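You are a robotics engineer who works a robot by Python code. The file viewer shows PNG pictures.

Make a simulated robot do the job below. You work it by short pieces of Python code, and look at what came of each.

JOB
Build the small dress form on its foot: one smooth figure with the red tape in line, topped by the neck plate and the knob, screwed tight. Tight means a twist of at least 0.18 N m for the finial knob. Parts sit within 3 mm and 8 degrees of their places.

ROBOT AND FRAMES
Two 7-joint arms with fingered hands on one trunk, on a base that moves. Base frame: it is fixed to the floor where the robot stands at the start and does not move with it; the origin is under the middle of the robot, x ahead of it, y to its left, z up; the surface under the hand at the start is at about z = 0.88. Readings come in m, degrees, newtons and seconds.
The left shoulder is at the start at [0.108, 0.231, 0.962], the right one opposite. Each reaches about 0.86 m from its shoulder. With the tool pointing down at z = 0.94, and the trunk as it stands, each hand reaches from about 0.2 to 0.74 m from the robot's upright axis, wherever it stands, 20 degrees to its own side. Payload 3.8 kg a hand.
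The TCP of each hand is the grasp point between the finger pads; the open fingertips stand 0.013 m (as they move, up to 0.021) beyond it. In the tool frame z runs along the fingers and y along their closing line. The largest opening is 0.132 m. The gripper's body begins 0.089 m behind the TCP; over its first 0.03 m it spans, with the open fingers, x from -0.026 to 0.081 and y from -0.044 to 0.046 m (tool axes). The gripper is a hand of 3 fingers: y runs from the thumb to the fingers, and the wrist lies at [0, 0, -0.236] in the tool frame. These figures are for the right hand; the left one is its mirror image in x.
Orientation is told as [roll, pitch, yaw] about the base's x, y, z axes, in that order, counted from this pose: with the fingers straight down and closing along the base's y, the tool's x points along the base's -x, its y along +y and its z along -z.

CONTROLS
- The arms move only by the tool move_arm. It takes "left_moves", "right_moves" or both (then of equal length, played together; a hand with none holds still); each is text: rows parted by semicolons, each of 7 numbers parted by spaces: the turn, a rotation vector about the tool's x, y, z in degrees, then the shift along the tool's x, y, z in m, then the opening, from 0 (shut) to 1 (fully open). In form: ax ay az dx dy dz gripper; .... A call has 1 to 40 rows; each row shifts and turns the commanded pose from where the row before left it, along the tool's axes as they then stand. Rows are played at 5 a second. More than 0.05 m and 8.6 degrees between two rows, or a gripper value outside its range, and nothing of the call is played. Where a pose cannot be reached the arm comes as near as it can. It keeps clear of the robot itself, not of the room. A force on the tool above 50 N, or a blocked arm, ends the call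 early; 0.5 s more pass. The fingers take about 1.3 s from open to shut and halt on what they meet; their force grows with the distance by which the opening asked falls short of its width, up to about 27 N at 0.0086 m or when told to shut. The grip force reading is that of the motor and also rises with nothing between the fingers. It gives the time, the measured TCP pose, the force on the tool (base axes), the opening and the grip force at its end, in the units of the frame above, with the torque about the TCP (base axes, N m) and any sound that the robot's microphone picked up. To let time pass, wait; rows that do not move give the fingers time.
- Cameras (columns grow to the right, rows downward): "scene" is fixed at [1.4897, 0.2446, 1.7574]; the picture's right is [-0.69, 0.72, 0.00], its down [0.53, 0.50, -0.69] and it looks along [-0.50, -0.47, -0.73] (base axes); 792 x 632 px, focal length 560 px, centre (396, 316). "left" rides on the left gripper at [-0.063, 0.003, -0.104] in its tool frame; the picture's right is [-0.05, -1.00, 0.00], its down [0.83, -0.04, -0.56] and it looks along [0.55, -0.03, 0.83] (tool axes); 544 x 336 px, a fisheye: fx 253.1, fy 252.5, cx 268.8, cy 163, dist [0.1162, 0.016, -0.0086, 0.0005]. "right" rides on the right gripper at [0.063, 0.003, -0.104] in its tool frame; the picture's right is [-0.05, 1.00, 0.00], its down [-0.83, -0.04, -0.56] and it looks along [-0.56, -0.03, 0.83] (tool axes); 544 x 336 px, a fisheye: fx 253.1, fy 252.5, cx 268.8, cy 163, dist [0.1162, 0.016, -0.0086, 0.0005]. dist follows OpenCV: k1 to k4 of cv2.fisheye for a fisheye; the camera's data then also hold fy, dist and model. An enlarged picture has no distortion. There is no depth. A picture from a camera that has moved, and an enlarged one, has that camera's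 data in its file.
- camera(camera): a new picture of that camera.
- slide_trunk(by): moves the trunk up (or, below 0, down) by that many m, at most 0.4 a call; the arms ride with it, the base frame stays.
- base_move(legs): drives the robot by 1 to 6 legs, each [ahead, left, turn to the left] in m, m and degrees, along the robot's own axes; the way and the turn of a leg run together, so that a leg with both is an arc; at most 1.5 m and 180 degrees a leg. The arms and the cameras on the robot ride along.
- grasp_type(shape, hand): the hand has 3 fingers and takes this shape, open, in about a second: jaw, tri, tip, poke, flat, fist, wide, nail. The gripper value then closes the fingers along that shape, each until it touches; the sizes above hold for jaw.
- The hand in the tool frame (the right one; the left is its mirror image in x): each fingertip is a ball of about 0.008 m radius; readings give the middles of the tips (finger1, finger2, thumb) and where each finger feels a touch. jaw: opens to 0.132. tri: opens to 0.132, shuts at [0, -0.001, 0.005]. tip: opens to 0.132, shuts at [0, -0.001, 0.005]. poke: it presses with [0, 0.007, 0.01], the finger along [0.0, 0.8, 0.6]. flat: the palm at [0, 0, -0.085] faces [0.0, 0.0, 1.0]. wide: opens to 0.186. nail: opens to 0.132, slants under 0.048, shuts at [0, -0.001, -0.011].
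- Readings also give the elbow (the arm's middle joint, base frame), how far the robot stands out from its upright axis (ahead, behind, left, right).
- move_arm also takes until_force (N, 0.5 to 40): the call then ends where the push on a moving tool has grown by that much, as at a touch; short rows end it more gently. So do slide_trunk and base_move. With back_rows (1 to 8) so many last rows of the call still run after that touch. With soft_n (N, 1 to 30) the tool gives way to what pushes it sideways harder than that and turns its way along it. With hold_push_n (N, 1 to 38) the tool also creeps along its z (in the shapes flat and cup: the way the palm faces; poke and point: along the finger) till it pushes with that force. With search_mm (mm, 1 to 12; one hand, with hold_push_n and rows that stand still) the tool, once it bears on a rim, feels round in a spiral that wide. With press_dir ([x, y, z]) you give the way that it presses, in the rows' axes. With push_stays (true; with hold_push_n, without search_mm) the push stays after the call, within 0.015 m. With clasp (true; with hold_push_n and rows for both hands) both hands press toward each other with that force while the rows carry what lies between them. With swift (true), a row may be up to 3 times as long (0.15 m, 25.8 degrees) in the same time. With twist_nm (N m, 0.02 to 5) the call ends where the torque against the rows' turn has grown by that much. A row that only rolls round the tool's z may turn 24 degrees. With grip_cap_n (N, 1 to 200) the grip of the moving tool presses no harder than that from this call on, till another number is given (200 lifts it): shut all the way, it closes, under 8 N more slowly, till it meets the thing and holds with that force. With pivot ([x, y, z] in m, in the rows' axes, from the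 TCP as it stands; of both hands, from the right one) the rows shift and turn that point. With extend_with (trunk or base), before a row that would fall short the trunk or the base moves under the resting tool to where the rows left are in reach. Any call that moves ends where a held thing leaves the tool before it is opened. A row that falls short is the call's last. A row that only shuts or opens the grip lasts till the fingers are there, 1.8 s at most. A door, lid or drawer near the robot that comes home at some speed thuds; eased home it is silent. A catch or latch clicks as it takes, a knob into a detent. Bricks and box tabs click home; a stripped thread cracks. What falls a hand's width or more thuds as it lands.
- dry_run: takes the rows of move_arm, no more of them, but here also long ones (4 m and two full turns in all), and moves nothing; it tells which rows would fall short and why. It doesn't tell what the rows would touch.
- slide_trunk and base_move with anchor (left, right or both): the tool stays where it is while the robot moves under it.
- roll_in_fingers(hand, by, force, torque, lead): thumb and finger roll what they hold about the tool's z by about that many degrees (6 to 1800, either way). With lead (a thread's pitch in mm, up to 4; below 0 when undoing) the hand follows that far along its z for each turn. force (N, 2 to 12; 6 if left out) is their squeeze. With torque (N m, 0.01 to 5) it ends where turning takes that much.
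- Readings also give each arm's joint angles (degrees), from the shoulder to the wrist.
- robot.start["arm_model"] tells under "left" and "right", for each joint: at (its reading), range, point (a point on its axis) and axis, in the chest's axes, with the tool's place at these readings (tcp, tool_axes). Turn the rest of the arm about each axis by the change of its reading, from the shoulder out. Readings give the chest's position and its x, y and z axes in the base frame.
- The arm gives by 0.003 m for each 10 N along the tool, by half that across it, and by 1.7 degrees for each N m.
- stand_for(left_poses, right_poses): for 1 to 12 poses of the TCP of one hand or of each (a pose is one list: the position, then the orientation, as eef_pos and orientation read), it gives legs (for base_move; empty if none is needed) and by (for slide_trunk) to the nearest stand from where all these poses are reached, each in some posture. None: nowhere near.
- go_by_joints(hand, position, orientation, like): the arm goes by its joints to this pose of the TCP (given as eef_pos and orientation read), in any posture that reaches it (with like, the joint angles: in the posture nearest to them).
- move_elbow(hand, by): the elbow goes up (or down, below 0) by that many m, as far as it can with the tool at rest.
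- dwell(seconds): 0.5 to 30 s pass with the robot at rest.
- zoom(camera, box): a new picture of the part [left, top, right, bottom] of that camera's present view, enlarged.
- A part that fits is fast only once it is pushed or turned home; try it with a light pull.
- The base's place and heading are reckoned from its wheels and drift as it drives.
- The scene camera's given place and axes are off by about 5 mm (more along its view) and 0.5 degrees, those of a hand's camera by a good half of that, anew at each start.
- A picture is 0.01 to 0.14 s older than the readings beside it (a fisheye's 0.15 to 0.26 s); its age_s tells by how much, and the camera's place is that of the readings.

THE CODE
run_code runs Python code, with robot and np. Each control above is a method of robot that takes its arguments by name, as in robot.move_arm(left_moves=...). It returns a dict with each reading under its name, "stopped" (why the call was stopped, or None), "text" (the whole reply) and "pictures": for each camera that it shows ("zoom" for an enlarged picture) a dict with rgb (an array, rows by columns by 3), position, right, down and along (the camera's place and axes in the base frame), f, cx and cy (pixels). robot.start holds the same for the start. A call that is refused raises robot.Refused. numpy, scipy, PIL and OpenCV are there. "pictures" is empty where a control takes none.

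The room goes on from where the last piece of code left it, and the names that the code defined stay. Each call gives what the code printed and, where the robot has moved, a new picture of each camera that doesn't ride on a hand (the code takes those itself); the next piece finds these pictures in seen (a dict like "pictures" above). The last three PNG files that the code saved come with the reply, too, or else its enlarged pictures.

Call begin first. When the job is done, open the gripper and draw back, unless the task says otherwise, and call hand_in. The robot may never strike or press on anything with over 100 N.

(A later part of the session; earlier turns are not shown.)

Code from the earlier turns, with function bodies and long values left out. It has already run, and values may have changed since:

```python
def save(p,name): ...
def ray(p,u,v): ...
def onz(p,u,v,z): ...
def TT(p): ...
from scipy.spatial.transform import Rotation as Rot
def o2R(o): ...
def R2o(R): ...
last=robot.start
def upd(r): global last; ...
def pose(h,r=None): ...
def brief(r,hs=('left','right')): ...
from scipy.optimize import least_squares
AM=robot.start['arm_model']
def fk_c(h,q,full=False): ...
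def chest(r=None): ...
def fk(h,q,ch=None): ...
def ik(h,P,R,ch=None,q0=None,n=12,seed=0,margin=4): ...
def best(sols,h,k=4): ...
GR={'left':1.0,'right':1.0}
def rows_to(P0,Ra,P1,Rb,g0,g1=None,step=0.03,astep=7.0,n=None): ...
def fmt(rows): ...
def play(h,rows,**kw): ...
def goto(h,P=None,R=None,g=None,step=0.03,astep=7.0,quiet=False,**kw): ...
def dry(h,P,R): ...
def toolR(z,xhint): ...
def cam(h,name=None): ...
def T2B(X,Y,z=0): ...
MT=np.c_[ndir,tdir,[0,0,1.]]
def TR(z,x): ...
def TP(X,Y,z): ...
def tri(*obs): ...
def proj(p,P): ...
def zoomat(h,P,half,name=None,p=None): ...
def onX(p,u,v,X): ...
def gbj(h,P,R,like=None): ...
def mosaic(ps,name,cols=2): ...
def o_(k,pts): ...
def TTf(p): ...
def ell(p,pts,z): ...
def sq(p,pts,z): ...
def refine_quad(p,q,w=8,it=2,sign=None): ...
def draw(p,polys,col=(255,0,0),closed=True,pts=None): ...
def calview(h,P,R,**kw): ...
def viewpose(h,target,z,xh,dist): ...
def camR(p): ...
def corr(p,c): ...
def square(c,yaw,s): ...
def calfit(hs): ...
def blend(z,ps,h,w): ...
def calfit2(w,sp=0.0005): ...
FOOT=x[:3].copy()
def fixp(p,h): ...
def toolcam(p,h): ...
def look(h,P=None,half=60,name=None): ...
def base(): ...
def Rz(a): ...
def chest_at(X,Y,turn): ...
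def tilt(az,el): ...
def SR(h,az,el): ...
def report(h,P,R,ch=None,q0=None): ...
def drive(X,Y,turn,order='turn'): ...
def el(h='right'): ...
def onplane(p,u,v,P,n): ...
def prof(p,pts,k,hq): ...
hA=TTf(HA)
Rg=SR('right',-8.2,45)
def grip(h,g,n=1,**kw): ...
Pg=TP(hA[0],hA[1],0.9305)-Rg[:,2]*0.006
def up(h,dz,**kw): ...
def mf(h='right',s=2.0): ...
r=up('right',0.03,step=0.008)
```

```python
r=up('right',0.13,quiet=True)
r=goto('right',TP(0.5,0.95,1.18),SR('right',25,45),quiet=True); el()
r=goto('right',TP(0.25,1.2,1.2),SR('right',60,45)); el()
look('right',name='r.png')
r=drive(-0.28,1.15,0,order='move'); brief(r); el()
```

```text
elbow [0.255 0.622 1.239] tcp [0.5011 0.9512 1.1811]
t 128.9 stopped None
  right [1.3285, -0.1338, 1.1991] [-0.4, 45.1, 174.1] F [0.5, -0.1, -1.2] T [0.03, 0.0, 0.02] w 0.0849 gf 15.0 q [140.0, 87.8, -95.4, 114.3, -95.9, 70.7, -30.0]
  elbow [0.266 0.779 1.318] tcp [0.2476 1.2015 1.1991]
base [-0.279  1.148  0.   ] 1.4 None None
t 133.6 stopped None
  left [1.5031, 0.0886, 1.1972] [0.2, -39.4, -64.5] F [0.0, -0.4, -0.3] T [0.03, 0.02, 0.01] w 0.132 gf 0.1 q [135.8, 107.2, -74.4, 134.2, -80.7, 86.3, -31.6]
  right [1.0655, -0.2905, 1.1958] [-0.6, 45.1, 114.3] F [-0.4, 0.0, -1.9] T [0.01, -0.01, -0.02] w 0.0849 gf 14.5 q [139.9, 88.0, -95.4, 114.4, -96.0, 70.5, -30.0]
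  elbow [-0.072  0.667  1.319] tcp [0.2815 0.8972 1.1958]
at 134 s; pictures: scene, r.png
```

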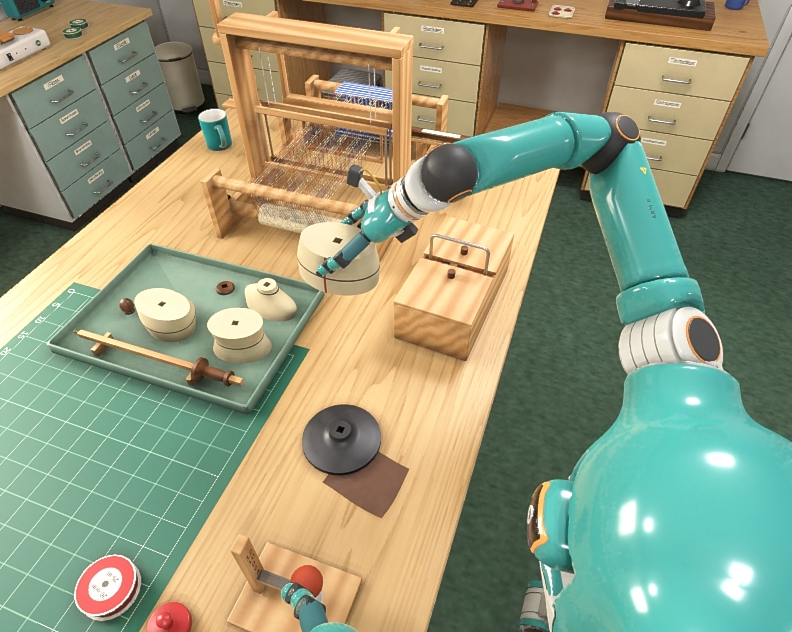

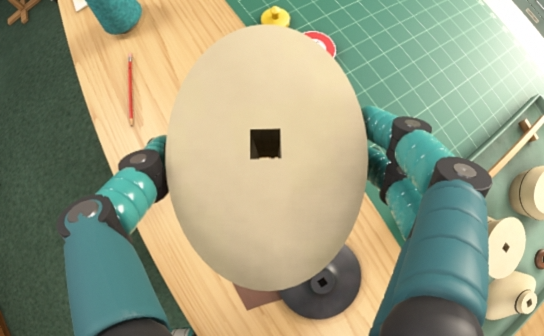

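```python
r=goto('right',TP(0.315,0.885,1.06),SR('right',0,45),quiet=True); el()
p=look('right',name='r.png')
print(proj(p,FOOT),proj(p,TP(0.225,0.785,0.98)))
r=goto('left',TP(0.2,1.2,1.15),SR('left',-50,30),quiet=True); el('left')
p=look('left',name='l.png'); z=look('left',FOOT,50,'z.png')
```

```text
elbow [-0.046  0.665  1.282] tcp [0.315  0.888  1.0622]
[[139.10663038 255.74476393]] [[405.14869516 283.10567216]]
  elbow [-0.051  1.632  1.277] tcp [0.2009 1.1999 1.1489]
at 138 s; pictures: scene, r.png, l.png, z.png
```

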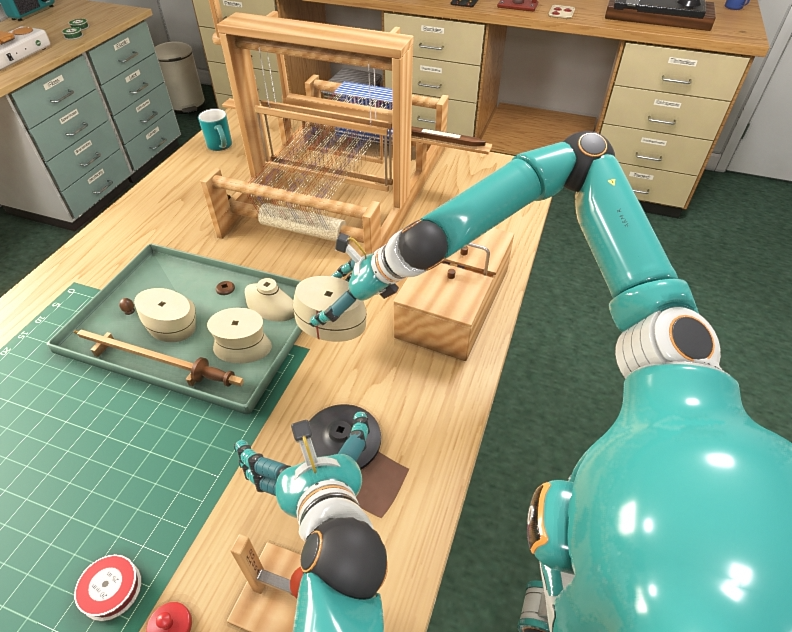

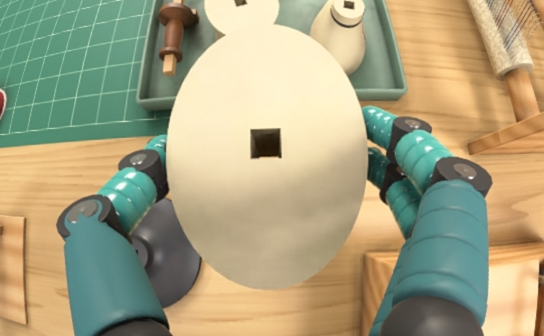

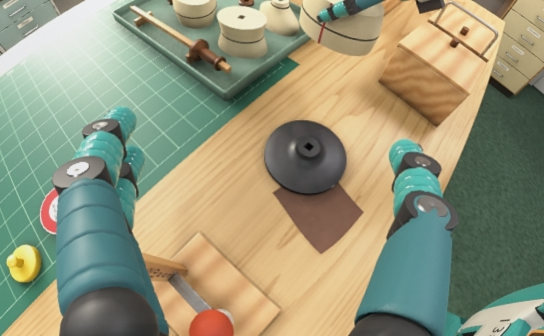

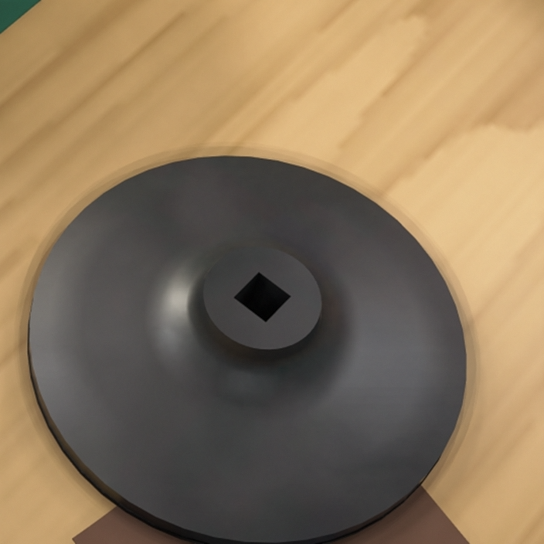

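```python
q=refine_quad(z,[(259,272),(291,296),(266,322),(234,297)],w=4,sign=1); print(sq(z,q,FOOT[2]),TTf(FOOT))
r=goto('right',TP(0.315,0.885,0.95),SR('right',0,45),step=0.02,quiet=True); el()
r=goto('right',TP(0.315,0.885,0.922),SR('right',0,45),step=0.002,until_force=2.5); el(); mf(s=1)
look('left',TP(0.32,0.885,0.91),60,'z.png');
```

```text
(array([0.2381, 1.0438]), array([12.3, 12.4, 12.4, 12.3]), -0.5) [0.24123143 1.03894612 0.91211864]
  elbow [-0.019  0.668  1.241] tcp [0.314  0.8846 0.9499]
t 141.6 stopped stopped in row 10 (right hand): the force on the tool changed by as much as was asked; the commanded pose now lies on the row's line, as far along as the tool got
  right [1.0683, -0.3264, 0.9343] [0.1, 44.8, 114.7] F [0.6, -1.7, 0.8] T [0.0, 0.06, 0.04] w 0.0851 gf 14.6 q [107.9, 80.4, -104.9, 118.3, -138.7, 50.2, -1.3]
  elbow [-0.012  0.672  1.23 ] tcp [0.3154 0.8849 0.9343]
  meanF [0.76 0.38 0.97] T [-0.05  0.02  0.  ] [[0.0104, 0.0446, 0.0053], [-0.0121, 0.0452, 0.0066], [-0.0005, -0.0476, 0.0048]]
at 143 s; pictures: scene, z.png
```

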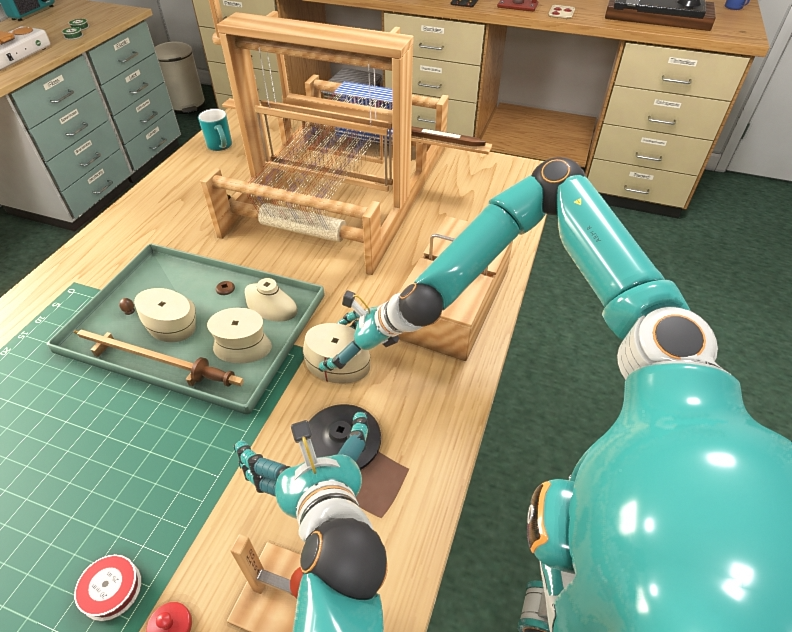

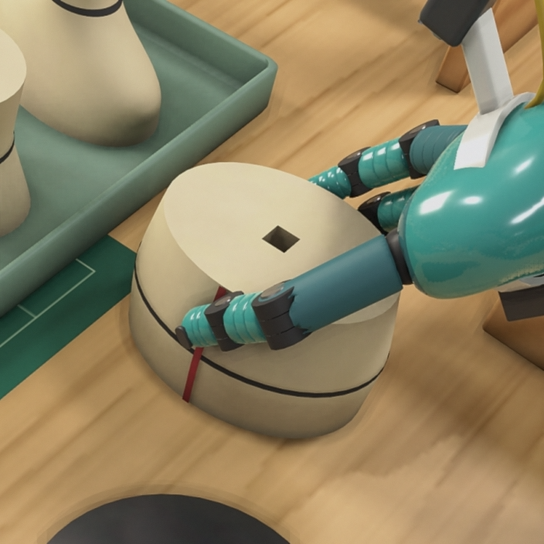

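```python
r=grip('right',0.92)
r=goto('right',TP(0.315,0.885,1.0),SR('right',0,60),quiet=True); el()
z=look('right',TP(0.319,0.885,0.95),50,'z.png')
q0=last['right_joint angles']
for az in (0,-45,-90,-135,-180): q0=report('right',TP(0.319,0.885,0.96),SR('right',az,90),q0=q0)
q0=last['right_joint angles']
for az in (0,45,90,135,180): q0=report('right',TP(0.319,0.885,0.96),SR('right',az,90),q0=q0)
```

```text
t 144.1 stopped None
  right [1.0655, -0.3269, 0.9334] [-0.1, 45.0, 114.5] F [-0.1, 0.2, 0.5] T [0.01, 0.0, 0.03] w 0.1225 gf 0.1 q [107.8, 80.7, -104.8, 118.5, -138.8, 50.0, -1.2]
  tips [[0.0117, 0.0689, 0.0051], [-0.0126, 0.0698, 0.0057], [-0.0005, -0.0696, 0.0055]] {}
  elbow [-0.013  0.686  1.272] tcp [0.3157 0.8871 1.0003]
 err 0.0 0.0 [ 114.   62. -100.   72.  -69.   79.  -58.] sh [-0.214  0.916  1.162] el [0.054 0.754 1.242] wr [0.319 0.885 1.196]
 err 0.0 0.0 [ 116.   62. -103.   72.  -68.   78.  -14.] sh [-0.215  0.916  1.163] el [0.054 0.756 1.248] wr [0.319 0.885 1.196]
 err 0.0 0.0 [ 117.   61. -106.   72.  -66.   77.   31.] sh [-0.215  0.916  1.163] el [0.054 0.759 1.254] wr [0.319 0.885 1.196]
 err 0.0 0.0 [ 119.   61. -109.   72.  -63.   75.   75.] sh [-0.215  0.917  1.164] el [0.054 0.763 1.26 ] wr [0.319 0.885 1.196]
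 err 0.0 0.0 [ 121.   60. -113.   72.  -61.   74.  119.] sh [-0.215  0.917  1.164] el [0.053 0.767 1.267] wr [0.319 0.885 1.196]
 err 0.0 0.0 [ 114.   62. -100.   72.  -69.   79.  -58.] sh [-0.214  0.916  1.162] el [0.054 0.754 1.242] wr [0.319 0.885 1.196]
 err 0.0 0.0 [ 113.   62.  -97.   72.  -71.   80. -103.] sh [-0.214  0.916  1.162] el [0.054 0.752 1.237] wr [0.319 0.885 1.196]
 err 0.0 0.0 [ 111.   62.  -95.   72.  -72.   81. -148.] sh [-0.214  0.916  1.161] el [0.054 0.75  1.233] wr [0.319 0.885 1.196]
 err 0.007 15.8 [ 105.   66.  -83.   87.  -90.   82. -168.] sh [-0.214  0.915  1.159] el [0.043 0.726 1.214] wr [0.275 0.913 1.191]
 err 0.013 37.4 [ 142.   62. -143.  111. -112.   39. -168.] sh [-0.218  0.918  1.171] el [0.012 0.769 1.343] wr [0.181 0.918 1.146]
at 145 s; pictures: scene, z.png
```

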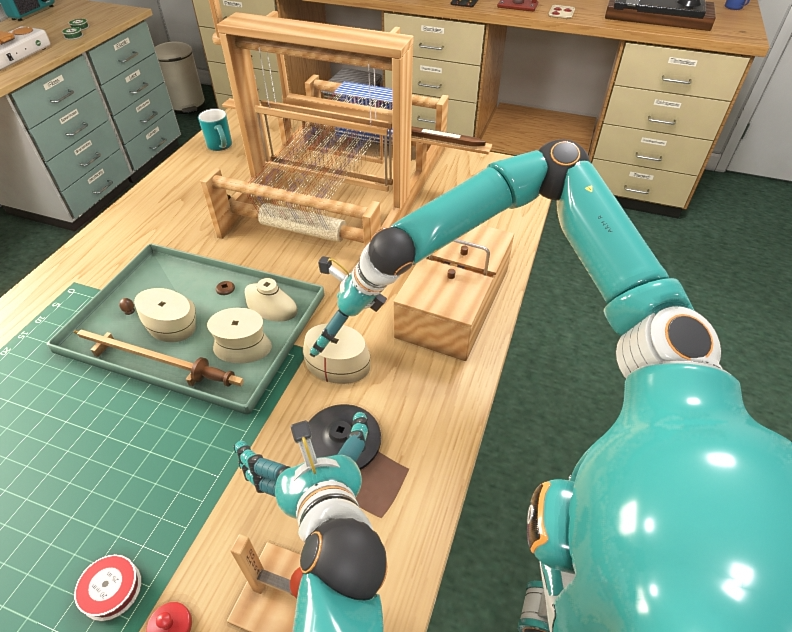

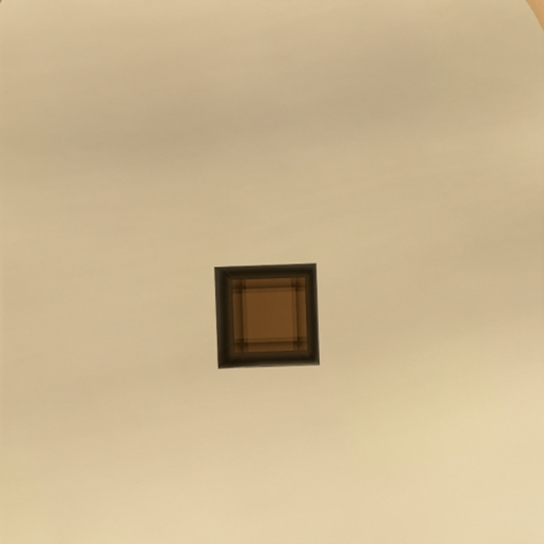

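```python
q=refine_quad(z,[(215,267),(316,263),(319,365),(218,368)],w=4,sign=1)
for zz in (0.946,0.948,0.950): print(zz,sq(z,q,zz))
c,_,yw=sq(z,q,0.948)
r=goto('right',TP(c[0],c[1],0.99),SR('right',yw,90),quiet=True)
r=goto('right',TP(c[0],c[1],0.920),SR('right',yw,90),step=0.01,until_force=4); el()
r=grip('right',0.0,grip_cap_n=15)
r=up('right',0.03,step=0.008); mf(s=1)
look('right',name='r.png');
```

```text
0.946 (array([0.3141, 0.8865]), array([13.1, 13.1, 13.1, 13. ]), -0.7)
0.948 (array([0.3141, 0.8865]), array([13. , 12.9, 12.9, 12.9]), -0.7)
0.95 (array([0.3142, 0.8864]), array([12.8, 12.8, 12.8, 12.7]), -0.7)
t 149.7 stopped None
  right [1.0681, -0.3242, 0.9187] [0.0, 0.3, 113.9] F [0.5, 0.7, -0.9] T [0.03, -0.01, -0.04] w 0.1225 gf 0.0 q [112.5, 62.0, -103.4, 75.6, -69.7, 72.8, -56.0]
  elbow [0.058 0.753 1.232] tcp [0.3133 0.8857 0.9187]
t 151.8 stopped None
  right [1.068, -0.3241, 0.919] [0.0, 0.5, 113.9] F [-0.5, 0.2, 0.0] T [0.01, -0.04, 0.03] w 0.0921 gf 15.0 q [112.5, 62.0, -103.4, 75.7, -69.6, 72.8, -56.0]
  tips [[0.0117, 0.0543, 0.0052], [-0.013, 0.0537, 0.0045], [0.0002, -0.056, 0.0048]] {'right_touch': [[0.0109, 0.0481, 0.0052], [-0.0103, 0.0472, 0.0048], [0.0004, -0.0505, 0.0044]]}
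t 153.1 stopped None
  right [1.0696, -0.3247, 0.9475] [0.1, 0.5, 113.9] F [0.2, 0.0, -1.6] T [0.01, 0.01, 0.04] w 0.0912 gf 15.2 q [115.1, 62.8, -102.3, 75.3, -68.8, 76.3, -56.2]
  meanF [-0.09 -0.13 -1.14] T [ 0.01 -0.04 -0.03] [[0.0116, 0.048, 0.005], [-0.0105, 0.0473, 0.0049], [-0.0001, -0.05, 0.0042]]
at 154 s; pictures: scene, r.png
```

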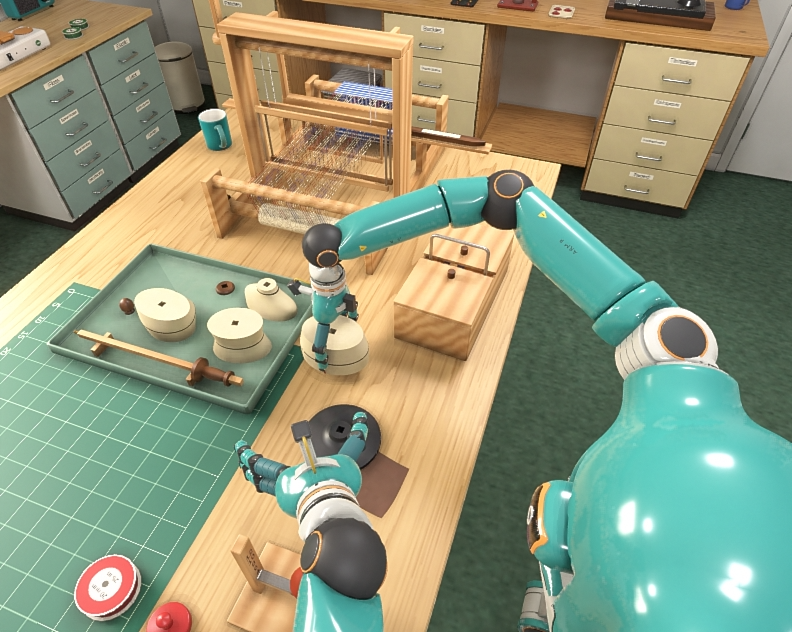

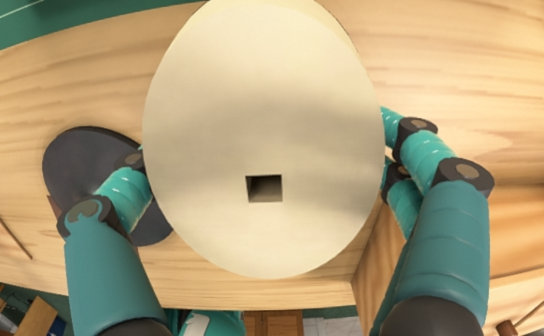

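```python
r=goto('right',TP(0.314,0.886,0.95),SR('right',-90,90),quiet=True)
r=goto('right',TP(0.314,0.886,0.95),SR('right',-180,90))
r=goto('right',TP(0.314,0.886,0.928),SR('right',-180,90),step=0.01,quiet=True)
r=goto('right',TP(0.314,0.886,0.912),SR('right',-180,90),step=0.002,until_force=2.5); el(); mf(s=1)
r=grip('right',0.92)
r=up('right',0.13,quiet=True)
r=goto('right',TP(0.314,0.886,1.12),SR('right',-90,90),quiet=True)
r=goto('right',TP(0.3,0.9,1.18),SR('right',0,60))
look('left',TP(0.32,0.885,0.91),60,'z.png');
```

```text
t 159.9 stopped None
  right [1.0673, -0.3239, 0.9496] [0.2, 0.0, -65.7] F [-0.1, 0.0, -0.9] T [-0.01, 0.0, -0.02] w 0.0911 gf 15.0 q [125.9, 58.5, -123.8, 74.1, -54.1, 67.3, 117.1]
t 163.1 stopped stopped in row 9 (right hand): the force on the tool changed by as much as was asked; the commanded pose now lies on the row's line, as far along as the tool got
  right [1.0714, -0.3256, 0.9178] [-0.1, 0.3, -65.7] F [0.0, 0.5, 1.1] T [-0.05, 0.06, 0.02] w 0.0906 gf 15.1 q [122.4, 56.7, -123.9, 73.2, -54.8, 64.4, 117.4]
  elbow [0.058 0.784 1.268] tcp [0.3159 0.8881 0.9178]
  meanF [0.02 0.4  0.61] T [-0.06  0.01  0.03] [[0.0104, 0.0475, 0.0048], [-0.0099, 0.0469, 0.0049], [0.0012, -0.0515, 0.0052]]
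t 165.5 stopped None
  right [1.0711, -0.3256, 0.9176] [0.0, 0.3, -65.7] F [-0.8, -0.1, -0.1] T [-0.02, 0.0, 0.0] w 0.1212 gf 0.1 q [122.4, 56.8, -123.8, 73.2, -54.8, 64.3, 117.4]
  tips [[0.0113, 0.0693, 0.005], [-0.0119, 0.0697, 0.0051], [0.0009, -0.0706, 0.0041]] {}
t 173.1 stopped None
  right [1.0743, -0.308, 1.1795] [0.5, 29.8, 114.8] F [-0.4, -0.4, 0.2] T [-0.03, 0.0, 0.01] w 0.1215 gf 0.1 q [141.1, 78.3, -100.5, 96.9, -80.5, 76.1, -42.4]
at 173 s; pictures: scene, z.png
```

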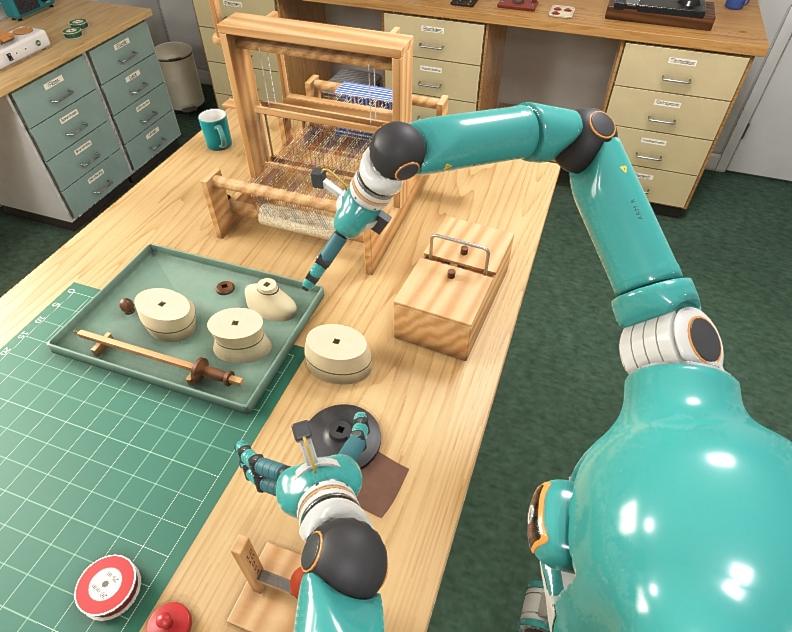

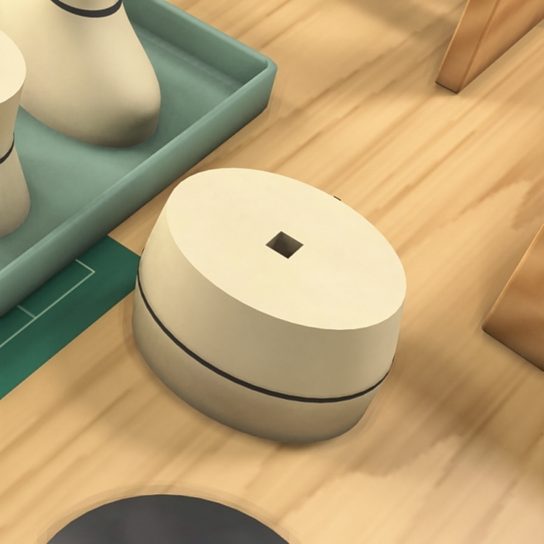

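```python
for st in [(-0.235,1.05,60),(-0.235,1.1,70)]:
    ch=chest_at(*st);print(st)
    for e in (90,85,80): q=report('right',TP(0.595,1.005,0.917),SR('right',0,e),ch,q0=[90,90,-110,50,-60,70,-60])
for st in [(-0.42,1.2,0),(-0.45,1.25,0),(-0.4,1.35,0),(-0.35,1.4,0)]:
    ch=chest_at(*st);print(st)
    for e in (-5,): 
        q=report('right',TP(0.24,1.04,1.15),SR('right',0,e),ch,q0=[100,70,-100,120,-150,60,20])
        q=report('right',TP(0.24,1.04,1.03),SR('right',0,e),ch,q0=q)
```

```text
(-0.235, 1.05, 60)
 err 0.0 0.0 [  90.   96. -108.   43.  -52.   76.  -70.] sh [-0.003  0.98   1.155] el [0.312 0.927 1.209] wr [0.595 1.005 1.153]
 err 0.0 0.0 [  93.  102. -108.   55.  -59.   69.  -63.] sh [-0.003  0.98   1.156] el [0.303 0.9   1.223] wr [0.574 1.005 1.152]
 err 0.0 0.0 [  94.  106. -107.   64.  -66.   63.  -57.] sh [-0.003  0.98   1.156] el [0.295 0.879 1.231] wr [0.554 1.005 1.15 ]
(-0.235, 1.1, 70)
 err 0.0 0.0 [  84.  112. -122.   47.  -37.   70.  -82.] sh [0.006 1.07  1.153] el [0.307 0.982 1.232] wr [0.595 1.005 1.153]
 err 0.0 0.0 [  88.  118. -118.   57.  -48.   63.  -75.] sh [0.006 1.071 1.154] el [0.294 0.955 1.244] wr [0.574 1.005 1.152]
 err 0.0 0.0 [  88.  123. -116.   66.  -55.   57.  -69.] sh [0.006 1.071 1.154] el [0.282 0.934 1.252] wr [0.554 1.005 1.15 ]
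(-0.42, 1.2, 0)
 err 0.003 9.1 [ 148.   42. -143.  113. -160.   75.   57.] sh [-0.369  0.969  1.173] el [-0.12   0.928  1.376] wr [0.006 1.075 1.149]
 err 0.004 12.7 [ 132.   31. -143.  107. -160.   87.   65.] sh [-0.366  0.968  1.169] el [-0.066  0.969  1.291] wr [0.008 1.093 1.029]
(-0.45, 1.25, 0)
 err 0.004 13.4 [ 146.   48. -143.  108. -160.   67.   51.] sh [-0.399  1.019  1.173] el [-0.152  0.942  1.368] wr [0.009 1.088 1.163]
 err 0.005 17.6 [ 130.   37. -143.  102. -160.   80.   61.] sh [-0.396  1.018  1.168] el [-0.097  0.986  1.289] wr [0.013 1.11  1.04 ]
(-0.4, 1.35, 0)
 err 0.001 2.5 [  60.   -9.   45.  119. -160.   63. -129.] sh [-0.35   1.111  1.147] el [-0.138  1.194  0.917] wr [0.005 1.031 1.122]
 err 0.0 0.0 [  48.  -16.   45.  114. -149.   48. -142.] sh [-0.353  1.11   1.144] el [-0.202  1.211  0.876] wr [0.005 1.04  1.009]
(-0.35, 1.4, 0)
 err 0.0 0.0 [  34.   33.   19.  126. -160.   53.  -76.] sh [-0.308  1.159  1.142] el [-0.177  0.995  0.896] wr [0.005 1.04  1.129]
 err 0.0 0.0 [  22.   21.   17.  120. -160.   33.  -87.] sh [-0.312  1.158  1.141] el [-0.246  1.044  0.846] wr [0.005 1.04  1.009]
at 173 s; pictures: none, as the robot has not moved
```

```python
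def marg(h,q):
    rg=np.array(AM[h]['range']); return np.minimum(q-rg[:,0],rg[:,1]-q).min()
def ikm(h,P,R,ch,q0,ez=None):
    c,Rc=ch; Pc=Rc.T@(np.array(P)-c); Rr=Rc.T@R
    rg=np.array(AM[h]['range']); lo=rg[:,0]+1; hi=rg[:,1]-1
    def res(q):
        p,r,pts=fk_c(h,q,True); m=np.minimum(q-rg[:,0],rg[:,1]-q); e=(c+Rc@pts[3])[2]
        return np.r_[(p-Pc)*10,Rot.from_matrix(r@Rr.T).as_rotvec(),0.001*np.maximum(0,40-m),0.5*max(0,(ez or 1.08)-e)]
    o=least_squares(res,np.clip(q0,lo+.1,hi-.1),bounds=(lo,hi),x_scale=50,max_nfev=60); e=res(o.x); pts=fk(h,o.x,ch)[2]
    return o.x,np.linalg.norm(e[:3])/10+np.linalg.norm(e[3:6])*.1,pts
for st in [(-0.4,0.9,0),(-0.3,0.85,0),(-0.35,1.0,0),(-0.35,1.0,-30),(-0.4,1.1,-30),(-0.35,1.2,-45),(-0.42,1.1,0)]:
    ch=chest_at(*st);print(st)
    for e,zz in ((0,1.03),(30,1.02),(30,1.33)):
        out=[]
        for q0 in ([100,70,-100,120,-130,60,20],[100,70,-100,120,40,-60,150]):
            q,er,pts=ikm('right',TP(0.24,1.04,zz),SR('right',0,e),ch,np.array(q0,float)); print('   ',e,zz,round(er,3),q.round(0),round(marg('right',q)),TT(pts[3]))
```

```text
(-0.4, 0.9, 0)
    0 1.03 0.0 [ 129.    1. -125.   75. -148.   80.   47.] 16 [-0.073  0.83   1.23 ]
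    0 1.03 0.001 [ 80.   3. -60.  75. -32. -80. 171.] 1 [-0.072  0.752  1.003]
    30 1.02 0.0 [ 129.   12. -107.   73. -125.   66.   17.] 35 [-0.055  0.78   1.255]
    30 1.02 0.0 [ 91.   4. -51.  73.   5. -89. 159.] 13 [-0.051  0.764  1.062]
    30 1.33 0.0 [ 140.   12.  -68.   42. -123.   82.  -30.] 30 [-0.097  0.799  1.329]
    30 1.33 0.0 [135.   8. -51.  41.  40. -88. 145.] 27 [-0.088  0.808  1.305]
(-0.3, 0.85, 0)
    0 1.03 0.0 [ 136.   -8. -120.   81. -139.   91.   49.] 15 [-0.012  0.829  1.242]
    0 1.03 0.001 [ 82.  -4. -68.  81. -32. -96. 171.] 1 [0.01  0.742 1.001]
    30 1.02 0.0 [ 132.    6. -101.   82. -124.   79.   26.] 29 [0.025 0.768 1.263]
    30 1.02 0.0 [  92.   -3.  -56.   81.    3. -103.  166.] 6 [0.031 0.752 1.057]
    30 1.33 0.0 [ 148.   11.  -74.   55. -114.   90.  -16.] 22 [-0.027  0.76   1.362]
    30 1.33 0.0 [ 138.    5.  -50.   54.   41. -101.  156.] 14 [-0.002  0.776  1.312]
(-0.35, 1.0, 0)
    0 1.03 0.0 [ 136.   11. -131.  104. -150.   91.   62.] 14 [-0.019  0.887  1.286]
    0 1.03 0.001 [ 76.  22. -66. 105. -27. -92. 171.] 1 [-0.011  0.743  0.999]
    30 1.02 0.0 [ 131.   30. -110.  104. -133.   72.   30.] 31 [0.    0.79  1.298]
    30 1.02 0.0 [  85.   23.  -56.  103.   13. -100.  165.] 7 [0.013 0.753 1.055]
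    30 1.33 0.0 [ 142.   38.  -77.   81. -112.   86.  -16.] 28 [-0.043  0.762  1.371]
    30 1.33 0.0 [133.  34. -62.  81.  57. -96. 160.] 12 [-0.016  0.769  1.331]
(-0.35, 1.0, -30)
    0 1.03 0.0 [ 137.  -12. -119.   78. -159.   72.   51.] 5 [-0.115  0.86   1.238]
    0 1.03 0.001 [ 83.  -8. -68.  78. -28. -68. 171.] 1 [-0.133  0.775  1.006]
    30 1.02 0.0 [ 133.   -1.  -99.   75. -131.   56.   12.] 22 [-0.108  0.803  1.252]
    30 1.02 0.0 [ 96.  -9. -58.  74.  13. -78. 154.] 14 [-0.108  0.786  1.071]
    30 1.33 0.0 [ 144.   -0.  -54.   45. -122.   75.  -38.] 23 [-0.14   0.832  1.323]
    30 1.33 0.0 [142.  -2. -49.  45.  53. -77. 140.] 21 [-0.136  0.834  1.315]
(-0.4, 1.1, -30)
    0 1.03 0.001 [ 139.   -7. -134.   77. -163.   62.   66.] 1 [-0.163  0.932  1.254]
    0 1.03 0.001 [ 82.   3. -64.  78. -25. -56. 171.] 1 [-0.186  0.81   1.01 ]
    30 1.02 0.0 [ 131.    8. -107.   73. -131.   43.    9.] 31 [-0.16   0.849  1.261]
    30 1.02 0.0 [ 94.   2. -55.  73.  18. -68. 147.] 25 [-0.16   0.823  1.073]
    30 1.33 0.0 [ 138.    7.  -55.   42. -119.   69.  -49.] 30 [-0.18   0.881  1.314]
    30 1.33 0.0 [138.   7. -55.  42.  61. -69. 131.] 30 [-0.18   0.881  1.314]
(-0.35, 1.2, -45)
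    0 1.03 0.016 [  50.  -22.  -22.   81. -163.   27. -109.] 1 [-0.27   1.013  0.904]
    0 1.03 0.001 [ 83.   6. -67.  84. -21. -45. 171.] 1 [-0.225  0.848  1.014]
    30 1.02 0.0 [ 129.   11. -102.   80. -137.   37.    3.] 27 [-0.187  0.879  1.256]
    30 1.02 0.0 [ 94.   5. -59.  79.  27. -61. 140.] 28 [-0.194  0.858  1.078]
    30 1.33 0.0 [ 136.   10.  -53.   52. -111.   65.  -55.] 33 [-0.198  0.912  1.312]
    30 1.33 0.0 [136.  10. -53.  52.  69. -65. 124.] 33 [-0.198  0.912  1.312]
(-0.42, 1.1, 0)
    0 1.03 0.001 [ 133.   23. -141.  103. -163.   81.   66.] 1 [-0.07   0.914  1.291]
    0 1.03 0.001 [ 70.  36. -57. 104. -24. -75. 171.] 1 [-0.098  0.76   1.001]
    30 1.02 0.0 [ 125.   45. -111.  102. -140.   62.   20.] 24 [-0.069  0.798  1.279]
    30 1.02 0.0 [ 81.  37. -50. 101.  18. -85. 158.] 14 [-0.069  0.771  1.061]
    30 1.33 0.0 [ 134.   48.  -75.   78. -114.   79.  -28.] 36 [-0.102  0.796  1.343]
    30 1.33 0.0 [128.  46. -64.  78.  59. -85. 149.] 23 [-0.086  0.8    1.317]
at 173 s; pictures: none, as the robot has not moved
```

```python
r=goto('left',TP(0.12,1.44,1.2),SR('left',0,50),quiet=True)
r=goto('right',TP(0.26,0.91,1.2),SR('right',0,50),g=0.4,quiet=True)
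r=drive(-0.24,1.05,60)
r=goto('right',TP(0.45,1.15,1.15),SR('right',25,65),quiet=True); el()
r=goto('right',TP(0.56,1.005,1.02),SR('right',0,70)); el()
pP=look('right',name='r.png')
zP=look('right',TP(0.53,1.005,0.912),90,'z.png')
```

```text
base [-0.24   1.053  0.   ] 61.0 None None
  elbow [0.268 0.846 1.255] tcp [0.4511 1.1496 1.1488]
t 185.9 stopped None
  right [1.2798, -0.5025, 1.0215] [-0.1, 20.1, 114.6] F [-0.3, -0.5, -0.1] T [-0.03, 0.0, 0.01] w 0.0527 gf 0.1 q [123.4, 122.8, -110.0, 85.9, -93.3, 77.1, -42.0]
  elbow [0.254 0.809 1.232] tcp [0.5632 1.0047 1.0215]
at 186 s; pictures: scene, r.png, z.png
```

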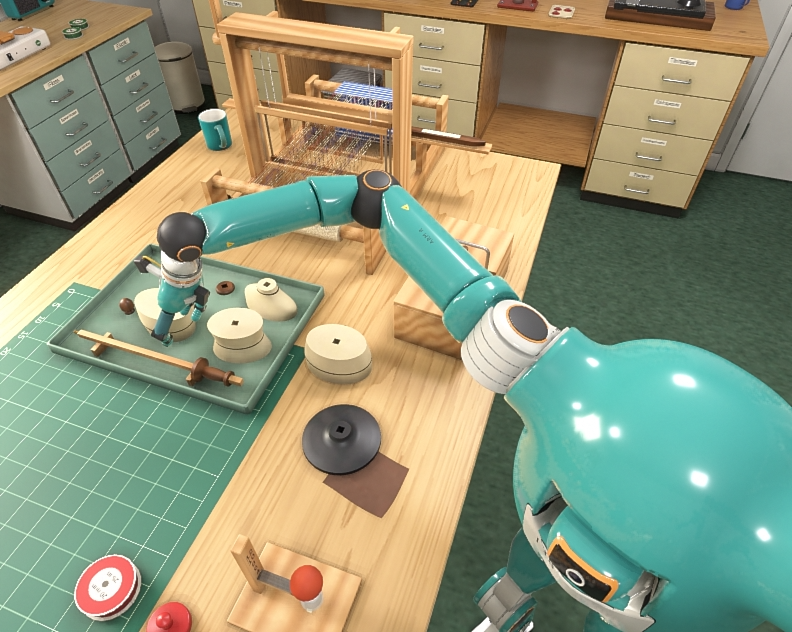

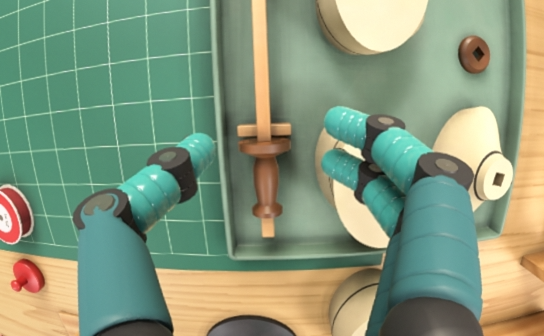

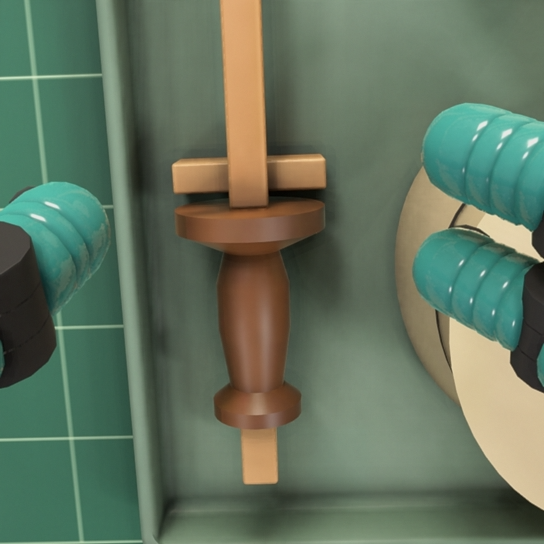

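```python
r=goto('right',TP(0.53,1.03,1.0),SR('right',0,45),quiet=True); el()
pP2=look('right',name='r.png')
zP2=look('right',TP(0.53,1.005,0.912),100,'z.png')
zP3=look('right',TP(0.84,1.003,0.912),30,'z2.png')
```

```text
elbow [0.228 0.768 1.22 ] tcp [0.5263 1.0311 1.    ]
at 187 s; pictures: scene, r.png, z.png, z2.png
```

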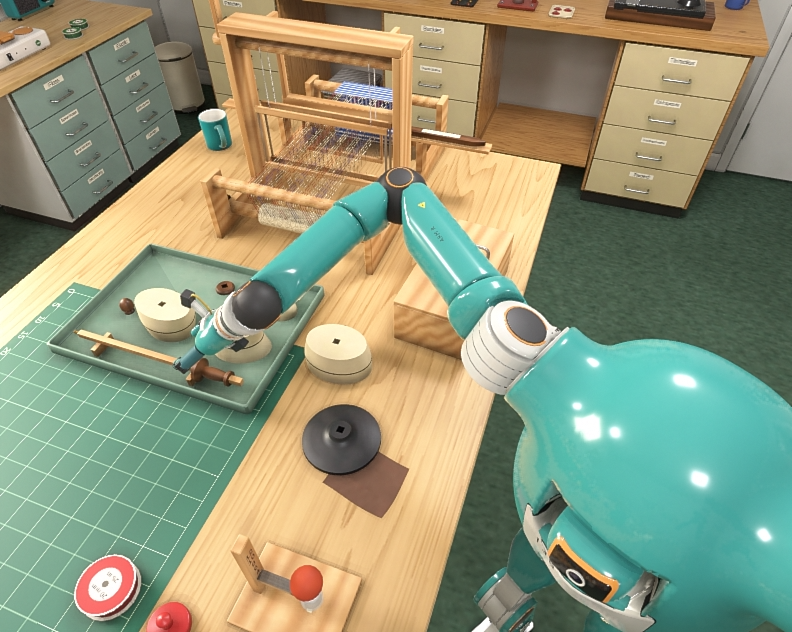

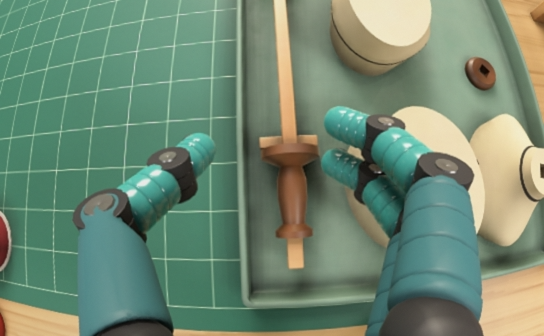

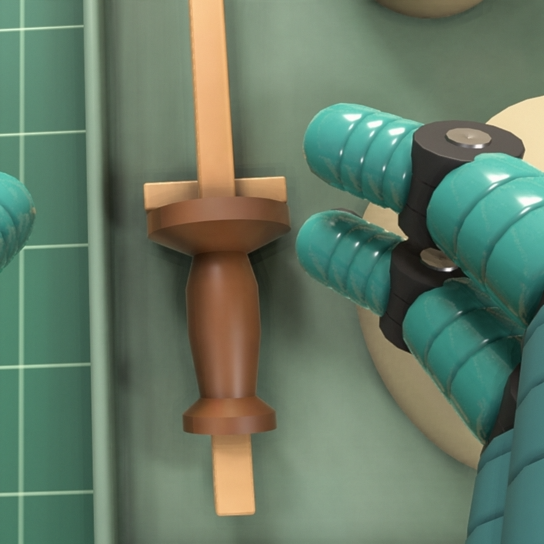

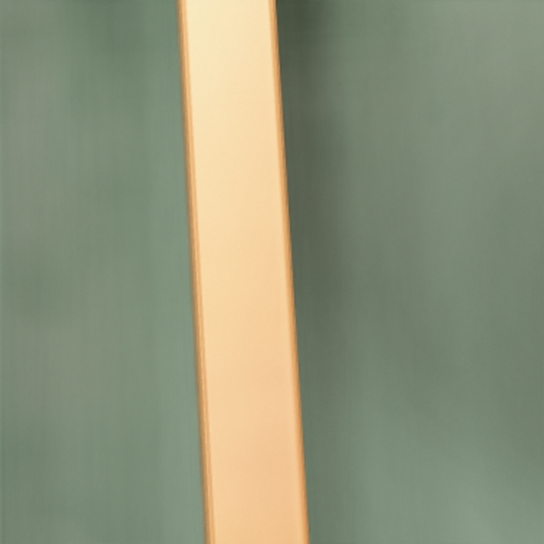

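```python
for n,a,b in [('tenL',(244,485),(217,516)),('tenR',(278,484),(256,514)),('restL',(172,160),(144,183)),('restR',(325,155),(286,177)),('smallcollar face top',(258,429),(230,435))]:
    x,e=tri((zP,*a),(zP2,*b));print(n,TTf(x).round(4),e)
zt=0.917
for p,pts in [(zP,[(229,207),(269,206),(221,5),(262,5),(244,485),(278,484)]),(zP2,[(197,195),(236,195),(189,5),(224,5)]),(zP3,[(178,3),(276,3),(205,540),(310,540)])]:
    print([TTf(onz(p,u,v,zt)).round(4).tolist() for u,v in pts])
```

```text
tenL [0.4529 1.0199 0.9082] [0.0023, 0.0023]
tenR [0.4532 1.0078 0.9085] [0.0023, 0.0023]
restL [0.5665 1.0399 0.8949] [0.0029, 0.0029]
restR [0.5662 0.9881 0.8955] [0.0023, 0.0023]
smallcollar face top [0.4775 1.0143 0.9148] [0.0029, 0.0029]
[[0.5526, 1.0172, 0.917], [0.5524, 1.0048, 0.917], [0.6117, 1.0164, 0.917], [0.6112, 1.0045, 0.917], [0.4573, 1.0171, 0.917], [0.4573, 1.0055, 0.917]]
[[0.5552, 1.0238, 0.917], [0.5546, 1.0109, 0.917], [0.6252, 1.0234, 0.917], [0.6244, 1.0111, 0.917]]
[[0.7109, 1.0237, 0.917], [0.7099, 1.0113, 0.917], [0.6343, 1.0236, 0.917], [0.6335, 1.0111, 0.917]]
at 187 s; pictures: none, as the robot has not moved
```

```python
_goto=goto
def settle(s=0.6): return upd(robot.dwell(seconds=s))
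settle(); el()
zP2b=look('right',TP(0.53,1.005,0.912),100)
r=goto('right',TP(0.575,1.012,0.99),SR('right',0,86),quiet=True); settle(); el()
zPb=look('right',TP(0.54,1.012,0.912),110)
mosaic([zP2b,zPb],'m.png')
print(zP2['position'],zP2b['position'],zP2['cx'],zP2b['cx'])
```

```text
elbow [0.228 0.768 1.22 ] tcp [0.5268 1.0312 0.9998]
  elbow [0.288 0.885 1.247] tcp [0.5743 1.0127 0.99  ]
[ 1.27422085 -0.43275293  1.11482307] [ 1.27359586 -0.43371977  1.11479067] 165.7 168.5
at 190 s; pictures: scene, m.png
```

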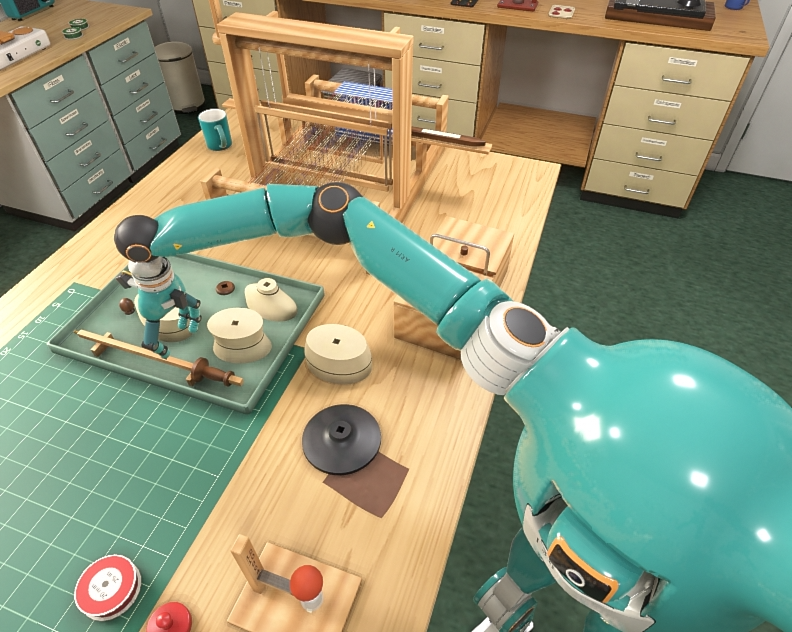

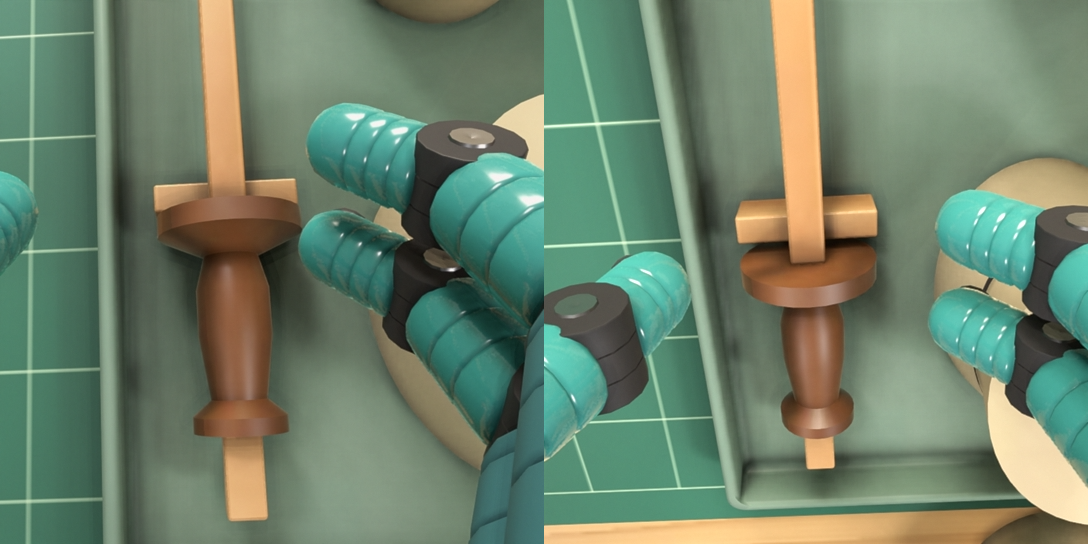

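```python
_look=look; _ts=[-1]
def look(h,P=None,half=60,name=None):
    if last['t']!=_ts[0]: settle(0.7); _ts[0]=last['t']
    return _look(h,P,half,name)
for n,a,b in [('tenL',(229,521),(808,469)),('tenR',(268,519),(834,468)),('restL',(154,186),(739,202)),('restR',(296,179),(873,195)),('smallcollar face top',(243,438),(819,439))]:
    x,e=tri((zP2b,*a),(zPb,b[0]-544,b[1]));print(n,TTf(x).round(4),e)
zt=0.917
for p,pts in [(zP2b,[(208,195),(246,195),(198,5),(233,5)]),(zPb,[(791-544,263),(825-544,262),(771-544,5),(815-544,5)])]:
    print([TTf(onz(p,u,v,zt)).round(4).tolist() for u,v in pts])
```

```text
tenL [0.454  1.019  0.9169] [0.0003, 0.0003]
tenR [0.4544 1.0077 0.9174] [0.0005, 0.0005]
restL [0.5654 1.039  0.8955] [0.0002, 0.0002]
restR [0.5656 0.9887 0.8963] [0.0015, 0.0015]
smallcollar face top [0.4785 1.0138 0.926 ] [0.0001, 0.0001]
[[0.5549, 1.0203, 0.917], [0.5543, 1.0078, 0.917], [0.6245, 1.0206, 0.917], [0.6238, 1.0083, 0.917]]
[[0.5497, 1.0203, 0.917], [0.5495, 1.0086, 0.917], [0.6273, 1.0207, 0.917], [0.6267, 1.0086, 0.917]]
at 190 s; pictures: none, as the robot has not moved
```

```python
Rg=SR('right',0.4,88); Pg=TP(0.596,1.0145,0.911)-Rg[:,2]*0.005
r=goto('right',Pg+[0,0,0.035],Rg,g=0.22,step=0.015,quiet=True)
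r=goto('right',Pg,Rg,step=0.007,until_force=3); settle(); el()
look('right',name='r.png'); print(last['right_fingertips'])
```

```text
t 192.7 stopped None
  right [1.3035, -0.5285, 0.9173] [0.1, 2.3, 114.8] F [1.1, 0.0, 0.3] T [-0.03, 0.0, 0.01] w 0.0282 gf 0.0 q [99.1, 97.0, -121.2, 46.9, -49.7, 70.6, -69.1]
  elbow [0.307 0.931 1.222] tcp [0.5967 1.0141 0.9163]
[[0.0113, 0.0227, 0.0048], [-0.0127, 0.0233, 0.0057], [0.0008, -0.024, 0.0041]]
at 194 s; pictures: scene, r.png
```

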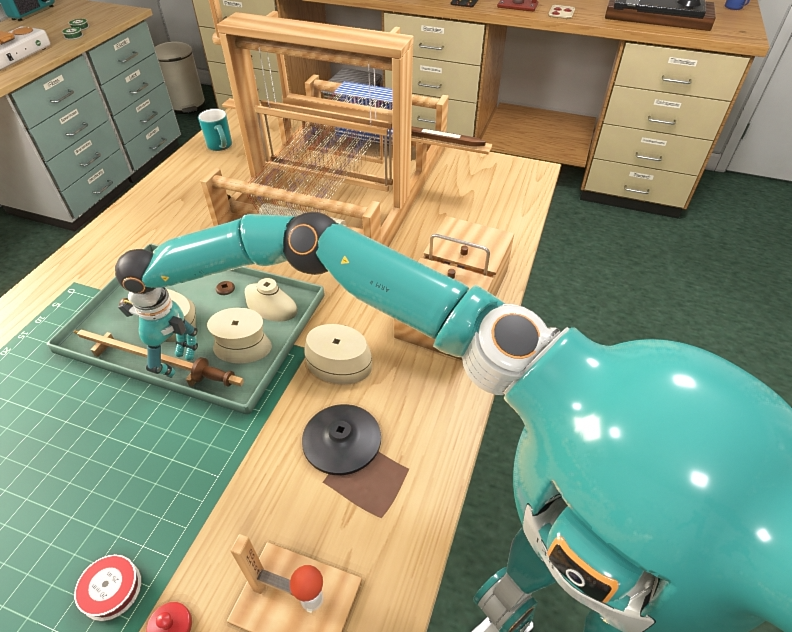

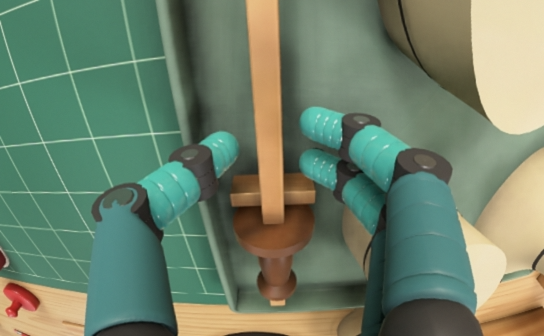

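```python
r=grip('right',0.0,grip_cap_n=22)
PG0=pose('right')
a=look('right')
r=up('right',0.03,step=0.008); mf(s=1)
b=look('right'); mosaic([a,b],'m.png'); print(last['right_fingertips'])
```

```text
t 195.3 stopped None
  right [1.3024, -0.5293, 0.9162] [0.1, 2.3, 114.8] F [-0.2, -0.5, -0.3] T [0.0, 0.0, 0.0] w 0.0066 gf 21.9 q [99.1, 97.1, -121.2, 47.0, -49.7, 70.5, -69.1]
  tips [[0.0121, 0.0114, 0.0053], [-0.0118, 0.0122, 0.0058], [-0.0006, -0.0124, 0.0039]] {'right_touch': [[0.0117, 0.0058, 0.0049], [-0.0109, 0.0066, 0.006], [-0.0001, -0.0061, 0.0039]]}
t 197.2 stopped None
  right [1.3035, -0.5274, 0.9467] [0.1, 2.3, 114.7] F [0.2, 0.1, -0.7] T [0.02, 0.0, 0.0] w 0.0069 gf 22.2 q [103.4, 98.5, -119.8, 46.5, -53.9, 74.9, -68.2]
  meanF [ 0.04 -0.08 -0.58] T [ 0.01  0.02 -0.02] [[0.0121, 0.0059, 0.0051], [-0.0106, 0.0056, 0.0056], [-0.0004, -0.006, 0.0037]]
[[0.0121, 0.0114, 0.0053], [-0.0121, 0.0112, 0.0051], [-0.0006, -0.0124, 0.0039]]
at 199 s; pictures: scene, m.png
```

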